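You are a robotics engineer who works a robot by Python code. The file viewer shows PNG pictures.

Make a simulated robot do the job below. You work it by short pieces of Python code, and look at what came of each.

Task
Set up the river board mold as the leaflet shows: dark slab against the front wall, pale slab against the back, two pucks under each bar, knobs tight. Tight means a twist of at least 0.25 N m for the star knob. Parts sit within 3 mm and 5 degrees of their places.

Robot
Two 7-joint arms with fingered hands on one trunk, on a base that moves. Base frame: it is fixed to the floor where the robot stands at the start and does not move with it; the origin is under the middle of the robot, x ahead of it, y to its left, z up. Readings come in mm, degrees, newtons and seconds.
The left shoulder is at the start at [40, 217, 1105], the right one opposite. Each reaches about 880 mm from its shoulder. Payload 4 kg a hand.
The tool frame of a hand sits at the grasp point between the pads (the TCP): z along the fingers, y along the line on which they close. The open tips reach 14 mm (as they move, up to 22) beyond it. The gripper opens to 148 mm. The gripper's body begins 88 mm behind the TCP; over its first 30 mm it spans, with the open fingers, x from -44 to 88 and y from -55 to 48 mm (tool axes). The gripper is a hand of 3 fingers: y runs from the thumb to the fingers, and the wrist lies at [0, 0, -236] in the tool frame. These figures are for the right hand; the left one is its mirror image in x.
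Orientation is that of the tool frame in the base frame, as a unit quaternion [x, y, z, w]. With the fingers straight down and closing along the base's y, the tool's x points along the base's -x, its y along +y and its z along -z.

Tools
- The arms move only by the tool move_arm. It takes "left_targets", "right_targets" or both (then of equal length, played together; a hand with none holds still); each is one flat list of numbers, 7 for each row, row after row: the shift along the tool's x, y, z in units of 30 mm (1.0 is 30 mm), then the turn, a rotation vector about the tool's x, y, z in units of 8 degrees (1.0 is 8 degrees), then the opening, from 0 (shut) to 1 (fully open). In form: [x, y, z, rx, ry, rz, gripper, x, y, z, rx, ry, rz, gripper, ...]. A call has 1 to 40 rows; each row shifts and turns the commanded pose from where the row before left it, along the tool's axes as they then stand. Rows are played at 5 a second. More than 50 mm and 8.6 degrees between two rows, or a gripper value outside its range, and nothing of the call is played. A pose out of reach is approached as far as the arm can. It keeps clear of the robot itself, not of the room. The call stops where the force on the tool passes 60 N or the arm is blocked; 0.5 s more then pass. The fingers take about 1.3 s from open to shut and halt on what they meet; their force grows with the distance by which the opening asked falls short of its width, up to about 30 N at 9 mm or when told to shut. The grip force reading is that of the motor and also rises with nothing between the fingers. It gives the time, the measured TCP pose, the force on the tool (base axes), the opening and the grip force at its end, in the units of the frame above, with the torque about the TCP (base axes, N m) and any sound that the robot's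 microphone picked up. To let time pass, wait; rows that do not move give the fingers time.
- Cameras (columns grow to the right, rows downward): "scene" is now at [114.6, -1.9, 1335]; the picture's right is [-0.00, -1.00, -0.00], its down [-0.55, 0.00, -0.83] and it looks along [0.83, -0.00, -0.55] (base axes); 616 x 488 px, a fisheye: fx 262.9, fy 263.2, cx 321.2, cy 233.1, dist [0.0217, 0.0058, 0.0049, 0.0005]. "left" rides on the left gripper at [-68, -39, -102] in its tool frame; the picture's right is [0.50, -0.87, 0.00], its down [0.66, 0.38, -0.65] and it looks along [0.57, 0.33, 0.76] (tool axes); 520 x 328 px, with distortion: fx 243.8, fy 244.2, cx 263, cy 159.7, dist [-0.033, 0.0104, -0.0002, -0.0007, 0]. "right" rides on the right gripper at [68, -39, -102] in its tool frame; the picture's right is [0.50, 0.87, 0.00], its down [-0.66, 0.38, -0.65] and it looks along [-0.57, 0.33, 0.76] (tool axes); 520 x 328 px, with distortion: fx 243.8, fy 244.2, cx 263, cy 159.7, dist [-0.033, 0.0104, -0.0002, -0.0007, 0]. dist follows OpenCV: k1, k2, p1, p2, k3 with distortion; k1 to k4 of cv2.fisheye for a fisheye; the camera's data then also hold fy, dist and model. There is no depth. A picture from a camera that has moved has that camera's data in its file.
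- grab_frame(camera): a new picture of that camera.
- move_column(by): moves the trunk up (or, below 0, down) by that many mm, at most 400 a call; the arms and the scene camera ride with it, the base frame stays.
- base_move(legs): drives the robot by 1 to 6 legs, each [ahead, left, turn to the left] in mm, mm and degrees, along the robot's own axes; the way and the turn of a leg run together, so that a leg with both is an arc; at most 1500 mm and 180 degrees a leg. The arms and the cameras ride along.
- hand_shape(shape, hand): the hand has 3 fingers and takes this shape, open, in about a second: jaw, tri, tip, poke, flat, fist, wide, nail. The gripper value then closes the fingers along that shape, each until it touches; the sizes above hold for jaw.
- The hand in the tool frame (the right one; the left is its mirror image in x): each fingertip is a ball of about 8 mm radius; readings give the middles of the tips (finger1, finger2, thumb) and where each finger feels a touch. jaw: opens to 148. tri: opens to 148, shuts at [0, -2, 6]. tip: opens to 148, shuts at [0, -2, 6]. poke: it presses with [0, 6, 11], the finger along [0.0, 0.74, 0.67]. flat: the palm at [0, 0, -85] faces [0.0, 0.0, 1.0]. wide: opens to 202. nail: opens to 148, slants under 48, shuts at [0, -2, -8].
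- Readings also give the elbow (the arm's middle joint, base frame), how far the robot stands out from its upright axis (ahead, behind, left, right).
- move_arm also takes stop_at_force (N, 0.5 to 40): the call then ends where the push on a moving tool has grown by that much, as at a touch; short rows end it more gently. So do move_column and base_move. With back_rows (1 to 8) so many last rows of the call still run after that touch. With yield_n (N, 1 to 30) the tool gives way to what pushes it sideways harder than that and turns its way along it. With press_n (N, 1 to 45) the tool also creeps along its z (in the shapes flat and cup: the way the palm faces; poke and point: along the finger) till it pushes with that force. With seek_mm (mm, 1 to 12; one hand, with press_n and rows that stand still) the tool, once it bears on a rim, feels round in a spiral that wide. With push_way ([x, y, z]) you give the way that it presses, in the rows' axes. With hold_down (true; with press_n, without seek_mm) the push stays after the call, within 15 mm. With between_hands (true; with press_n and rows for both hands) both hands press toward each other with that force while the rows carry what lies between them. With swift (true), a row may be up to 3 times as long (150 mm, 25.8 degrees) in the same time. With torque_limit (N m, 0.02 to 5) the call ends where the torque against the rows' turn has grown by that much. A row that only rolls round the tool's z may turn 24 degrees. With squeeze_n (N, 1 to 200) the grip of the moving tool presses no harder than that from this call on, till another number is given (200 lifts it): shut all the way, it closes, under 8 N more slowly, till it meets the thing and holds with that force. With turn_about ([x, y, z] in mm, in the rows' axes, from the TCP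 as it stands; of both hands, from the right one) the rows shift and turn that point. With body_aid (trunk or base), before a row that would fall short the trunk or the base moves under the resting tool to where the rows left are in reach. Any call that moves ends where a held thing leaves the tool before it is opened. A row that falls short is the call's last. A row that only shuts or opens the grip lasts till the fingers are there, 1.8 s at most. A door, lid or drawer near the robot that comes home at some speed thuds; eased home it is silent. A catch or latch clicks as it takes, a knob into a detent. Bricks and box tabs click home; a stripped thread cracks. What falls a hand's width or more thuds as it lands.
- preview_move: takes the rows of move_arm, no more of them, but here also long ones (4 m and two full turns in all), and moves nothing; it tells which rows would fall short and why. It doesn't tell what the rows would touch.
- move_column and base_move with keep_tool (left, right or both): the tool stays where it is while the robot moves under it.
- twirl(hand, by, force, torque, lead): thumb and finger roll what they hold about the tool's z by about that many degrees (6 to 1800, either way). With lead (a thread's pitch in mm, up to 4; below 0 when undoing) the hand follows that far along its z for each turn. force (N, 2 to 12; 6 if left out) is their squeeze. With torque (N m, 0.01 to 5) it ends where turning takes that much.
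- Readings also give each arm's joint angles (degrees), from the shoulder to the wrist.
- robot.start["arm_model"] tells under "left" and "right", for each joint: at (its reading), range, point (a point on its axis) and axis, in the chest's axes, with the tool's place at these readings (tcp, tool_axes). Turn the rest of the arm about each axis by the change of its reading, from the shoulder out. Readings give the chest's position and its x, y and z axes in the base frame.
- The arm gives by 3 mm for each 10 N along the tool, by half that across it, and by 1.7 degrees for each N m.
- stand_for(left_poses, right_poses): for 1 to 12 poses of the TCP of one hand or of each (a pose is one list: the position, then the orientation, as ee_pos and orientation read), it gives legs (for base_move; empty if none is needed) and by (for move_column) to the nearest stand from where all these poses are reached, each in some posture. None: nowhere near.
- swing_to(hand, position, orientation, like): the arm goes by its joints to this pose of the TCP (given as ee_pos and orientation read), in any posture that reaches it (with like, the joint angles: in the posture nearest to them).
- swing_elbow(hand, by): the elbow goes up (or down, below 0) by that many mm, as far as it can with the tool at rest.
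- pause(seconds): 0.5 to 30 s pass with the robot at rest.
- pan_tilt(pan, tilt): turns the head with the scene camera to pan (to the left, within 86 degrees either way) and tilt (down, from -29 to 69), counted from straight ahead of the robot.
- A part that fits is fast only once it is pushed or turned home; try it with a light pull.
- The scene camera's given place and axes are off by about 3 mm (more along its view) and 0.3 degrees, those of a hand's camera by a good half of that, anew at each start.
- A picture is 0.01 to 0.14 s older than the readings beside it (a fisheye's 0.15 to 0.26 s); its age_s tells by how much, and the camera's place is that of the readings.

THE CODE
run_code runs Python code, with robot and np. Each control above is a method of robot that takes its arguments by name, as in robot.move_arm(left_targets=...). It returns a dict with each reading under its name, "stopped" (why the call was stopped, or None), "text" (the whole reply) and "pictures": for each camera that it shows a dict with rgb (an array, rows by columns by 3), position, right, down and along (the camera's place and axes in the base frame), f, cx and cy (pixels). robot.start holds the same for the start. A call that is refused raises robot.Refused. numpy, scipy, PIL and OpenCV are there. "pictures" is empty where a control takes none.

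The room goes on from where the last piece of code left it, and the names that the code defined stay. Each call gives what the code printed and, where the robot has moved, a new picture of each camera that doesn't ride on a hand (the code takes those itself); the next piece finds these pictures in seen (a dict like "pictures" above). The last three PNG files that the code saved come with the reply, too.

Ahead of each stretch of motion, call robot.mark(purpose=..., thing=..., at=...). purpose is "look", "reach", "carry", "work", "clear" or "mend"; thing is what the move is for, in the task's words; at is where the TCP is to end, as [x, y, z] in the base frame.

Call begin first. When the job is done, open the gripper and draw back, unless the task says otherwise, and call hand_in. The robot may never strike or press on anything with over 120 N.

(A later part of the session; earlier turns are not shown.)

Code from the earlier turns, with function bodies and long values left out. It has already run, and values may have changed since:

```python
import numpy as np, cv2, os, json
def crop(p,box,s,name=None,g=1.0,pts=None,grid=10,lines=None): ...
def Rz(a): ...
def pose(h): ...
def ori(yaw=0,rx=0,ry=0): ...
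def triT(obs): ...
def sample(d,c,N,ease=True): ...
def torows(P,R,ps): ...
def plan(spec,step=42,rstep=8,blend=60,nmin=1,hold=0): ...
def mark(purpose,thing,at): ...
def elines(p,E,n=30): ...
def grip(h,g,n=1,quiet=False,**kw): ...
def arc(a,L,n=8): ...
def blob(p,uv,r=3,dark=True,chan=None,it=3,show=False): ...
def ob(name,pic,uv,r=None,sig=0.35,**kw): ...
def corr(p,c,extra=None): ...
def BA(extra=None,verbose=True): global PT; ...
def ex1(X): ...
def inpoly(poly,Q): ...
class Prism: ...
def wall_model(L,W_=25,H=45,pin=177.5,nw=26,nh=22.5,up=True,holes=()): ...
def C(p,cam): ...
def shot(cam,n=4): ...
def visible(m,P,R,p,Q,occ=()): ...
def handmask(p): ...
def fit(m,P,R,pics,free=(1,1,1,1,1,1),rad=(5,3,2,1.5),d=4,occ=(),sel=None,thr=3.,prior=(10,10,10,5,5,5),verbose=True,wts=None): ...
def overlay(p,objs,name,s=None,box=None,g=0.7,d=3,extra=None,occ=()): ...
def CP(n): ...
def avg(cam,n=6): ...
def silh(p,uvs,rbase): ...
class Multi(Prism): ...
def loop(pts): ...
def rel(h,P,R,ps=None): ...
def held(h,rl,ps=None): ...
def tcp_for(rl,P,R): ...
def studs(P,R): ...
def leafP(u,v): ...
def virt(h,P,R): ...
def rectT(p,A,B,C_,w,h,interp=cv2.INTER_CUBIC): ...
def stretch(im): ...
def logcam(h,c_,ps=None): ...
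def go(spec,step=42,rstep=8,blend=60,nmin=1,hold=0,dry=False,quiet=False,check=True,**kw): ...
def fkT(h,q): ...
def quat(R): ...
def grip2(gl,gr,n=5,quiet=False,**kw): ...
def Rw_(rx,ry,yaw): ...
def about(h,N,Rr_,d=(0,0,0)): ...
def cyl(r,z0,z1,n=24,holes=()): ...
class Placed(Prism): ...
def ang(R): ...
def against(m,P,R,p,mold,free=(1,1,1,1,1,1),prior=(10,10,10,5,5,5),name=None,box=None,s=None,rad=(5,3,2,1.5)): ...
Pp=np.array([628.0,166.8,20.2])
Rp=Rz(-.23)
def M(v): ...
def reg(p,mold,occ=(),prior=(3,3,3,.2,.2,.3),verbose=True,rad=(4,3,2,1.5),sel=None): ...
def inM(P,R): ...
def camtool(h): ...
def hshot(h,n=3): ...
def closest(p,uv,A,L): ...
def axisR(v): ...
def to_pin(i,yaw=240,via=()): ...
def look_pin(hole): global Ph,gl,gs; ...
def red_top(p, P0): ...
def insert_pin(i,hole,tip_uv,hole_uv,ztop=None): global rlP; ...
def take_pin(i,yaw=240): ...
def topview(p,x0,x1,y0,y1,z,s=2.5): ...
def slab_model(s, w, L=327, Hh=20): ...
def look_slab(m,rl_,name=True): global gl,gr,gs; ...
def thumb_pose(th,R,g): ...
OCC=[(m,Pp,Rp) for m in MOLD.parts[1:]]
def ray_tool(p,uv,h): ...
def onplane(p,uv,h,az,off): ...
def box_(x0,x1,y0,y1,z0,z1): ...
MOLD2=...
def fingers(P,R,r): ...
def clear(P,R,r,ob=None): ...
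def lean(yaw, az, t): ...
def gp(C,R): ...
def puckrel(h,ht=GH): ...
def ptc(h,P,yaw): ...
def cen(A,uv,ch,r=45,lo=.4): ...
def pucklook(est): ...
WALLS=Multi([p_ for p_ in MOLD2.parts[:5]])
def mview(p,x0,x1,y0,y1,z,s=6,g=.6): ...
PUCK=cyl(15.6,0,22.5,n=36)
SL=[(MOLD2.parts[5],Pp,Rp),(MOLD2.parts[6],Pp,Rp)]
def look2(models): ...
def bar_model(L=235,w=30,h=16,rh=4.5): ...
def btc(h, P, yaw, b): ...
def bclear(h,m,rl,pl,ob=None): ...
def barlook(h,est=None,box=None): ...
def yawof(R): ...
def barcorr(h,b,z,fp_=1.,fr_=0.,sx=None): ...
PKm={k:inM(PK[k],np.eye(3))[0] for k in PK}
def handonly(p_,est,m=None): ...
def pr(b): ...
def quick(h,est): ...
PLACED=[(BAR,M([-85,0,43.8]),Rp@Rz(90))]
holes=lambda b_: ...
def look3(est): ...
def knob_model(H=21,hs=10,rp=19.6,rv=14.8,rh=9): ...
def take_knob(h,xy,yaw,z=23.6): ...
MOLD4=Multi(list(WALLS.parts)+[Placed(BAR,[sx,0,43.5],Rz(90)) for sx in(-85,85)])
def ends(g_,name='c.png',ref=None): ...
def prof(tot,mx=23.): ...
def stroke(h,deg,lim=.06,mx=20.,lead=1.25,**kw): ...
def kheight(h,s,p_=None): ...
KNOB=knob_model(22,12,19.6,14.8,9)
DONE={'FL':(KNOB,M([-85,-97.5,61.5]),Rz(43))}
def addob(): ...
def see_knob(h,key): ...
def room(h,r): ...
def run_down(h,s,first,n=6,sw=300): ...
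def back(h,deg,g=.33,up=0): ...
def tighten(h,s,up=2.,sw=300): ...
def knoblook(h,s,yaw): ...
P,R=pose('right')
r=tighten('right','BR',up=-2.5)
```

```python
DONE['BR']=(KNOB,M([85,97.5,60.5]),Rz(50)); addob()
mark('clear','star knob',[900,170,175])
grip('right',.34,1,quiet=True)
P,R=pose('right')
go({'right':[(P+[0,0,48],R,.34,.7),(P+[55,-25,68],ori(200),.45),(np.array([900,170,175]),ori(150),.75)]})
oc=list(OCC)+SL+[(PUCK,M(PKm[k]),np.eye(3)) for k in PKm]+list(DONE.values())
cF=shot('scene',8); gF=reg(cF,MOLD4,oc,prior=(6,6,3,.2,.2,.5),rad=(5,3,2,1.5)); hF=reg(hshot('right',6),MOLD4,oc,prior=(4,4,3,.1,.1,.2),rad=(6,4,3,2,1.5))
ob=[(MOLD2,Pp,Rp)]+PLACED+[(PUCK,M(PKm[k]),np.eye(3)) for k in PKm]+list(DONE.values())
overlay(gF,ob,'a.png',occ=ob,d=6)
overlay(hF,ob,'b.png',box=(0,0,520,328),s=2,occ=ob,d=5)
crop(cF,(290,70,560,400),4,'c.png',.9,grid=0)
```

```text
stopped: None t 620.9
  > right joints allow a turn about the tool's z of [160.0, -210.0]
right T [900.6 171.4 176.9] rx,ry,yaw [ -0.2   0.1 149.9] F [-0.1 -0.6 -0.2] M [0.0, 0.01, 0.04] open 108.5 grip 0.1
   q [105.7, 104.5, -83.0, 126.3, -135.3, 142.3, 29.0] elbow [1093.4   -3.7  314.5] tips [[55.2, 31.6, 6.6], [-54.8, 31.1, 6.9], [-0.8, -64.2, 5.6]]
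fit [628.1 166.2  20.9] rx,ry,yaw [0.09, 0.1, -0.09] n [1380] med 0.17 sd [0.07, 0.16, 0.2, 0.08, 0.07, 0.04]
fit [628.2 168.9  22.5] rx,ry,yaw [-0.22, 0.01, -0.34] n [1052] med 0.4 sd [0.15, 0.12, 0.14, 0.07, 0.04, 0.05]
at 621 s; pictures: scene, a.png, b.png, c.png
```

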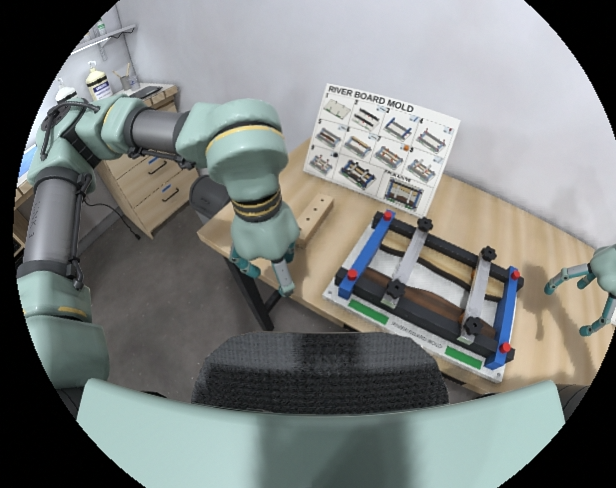

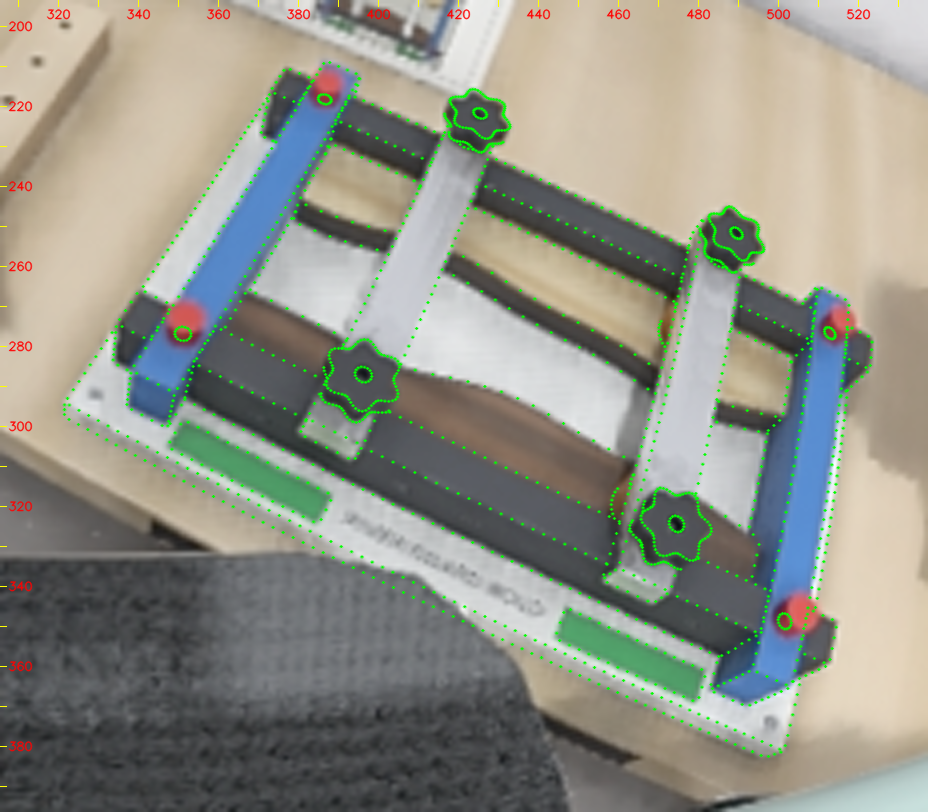

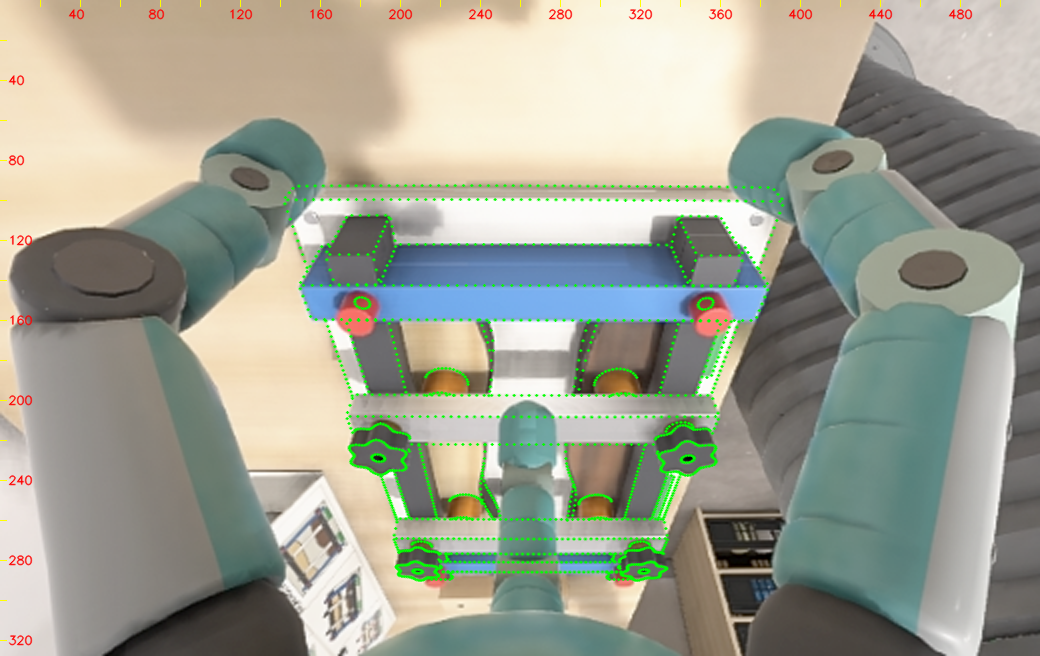

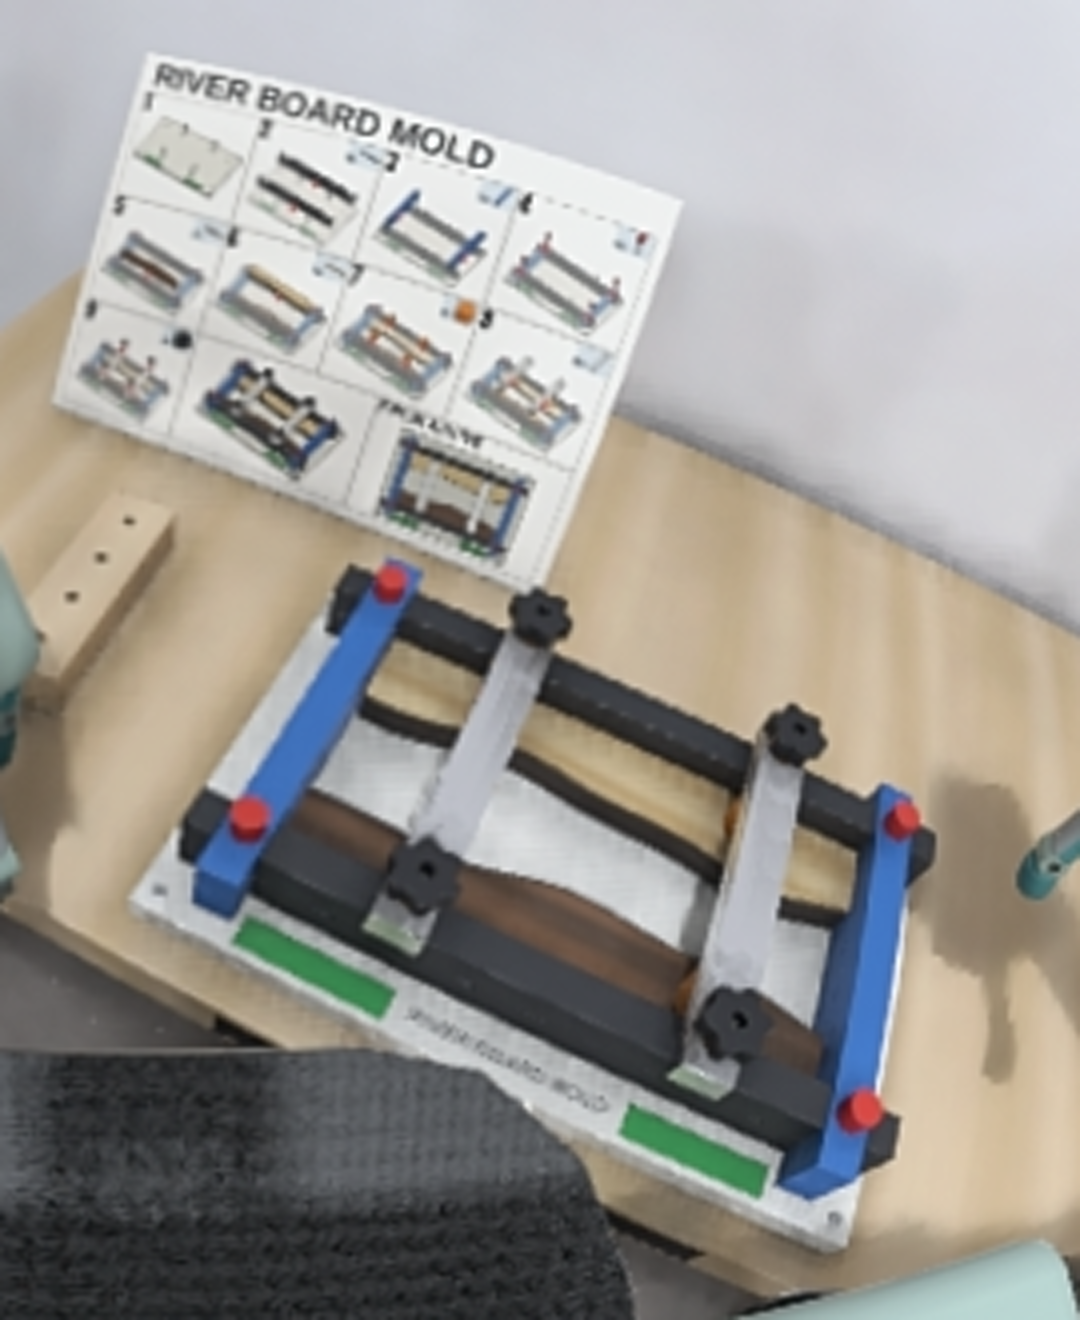

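```python
blk_=PLACED+[(WALLS,Pp,Rp)]+list(DONE.values())
for k_ in PKm:
    f=fit(PUCK,M(PKm[k_]),np.eye(3),[hF,gF],free=(1,1,0,0,0,0),d=1,occ=blk_,verbose=False,rad=(3,2,1.5)); print(k_,inM(*f)[0])
for i,nm in((5,'dark'),(6,'pale')):
    f=fit(MOLD2.parts[i],Pp,Rp,[hF,gF],free=(1,1,0,0,0,1),d=3,occ=blk_+[(PUCK,M(PKm[k]),np.eye(3)) for k in PKm],verbose=False,rad=(3,2,1.5)); print(nm,inM(*f))
for s in DONE:
    f=fit(KNOB,*DONE[s][1:],[hF,gF],free=(0,0,1,0,0,1),d=1.5,prior=(10,10,10,5,5,30),verbose=False); print(s,inM(*f)[0])
crop(hF,(160,170,370,300),6,'a.png',1.1,grid=0)
```

```text
BL [-85.9  61.5  20. ]
FR [ 84.9 -61.   20. ]
FL [-86.8 -61.4  20. ]
BR [84.7 62.8 20. ]
dark (array([-0.1, -0.1,  0. ]), array([ 0. ,  0. , -0.2]))
pale (array([0.1, 0.4, 0. ]), array([ 0. ,  0. , -0.2]))
FL [-85.  -97.5  60.5]
BL [-85.   97.5  60.3]
FR [ 85.  -97.5  60.3]
BR [85.  97.5 60.1]
at 621 s; pictures: a.png
```

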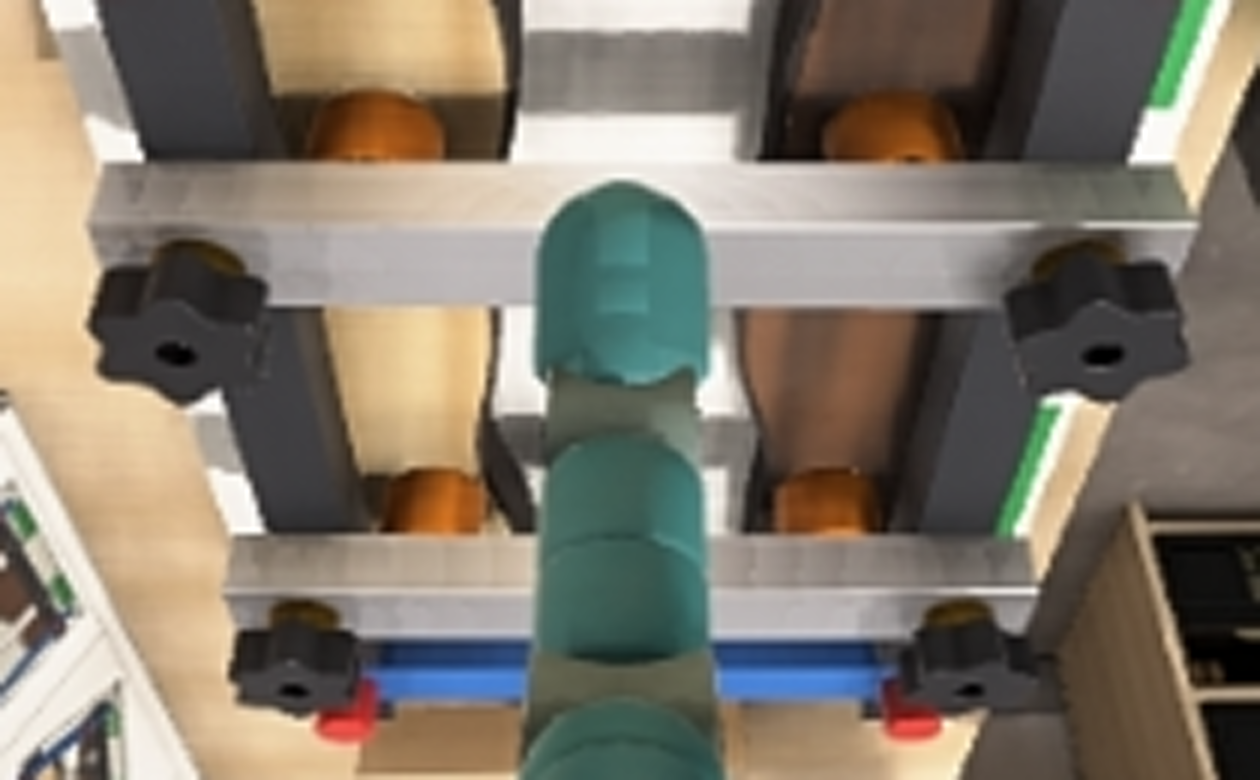

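Request:
hand_in()

```text
Handed in.
```

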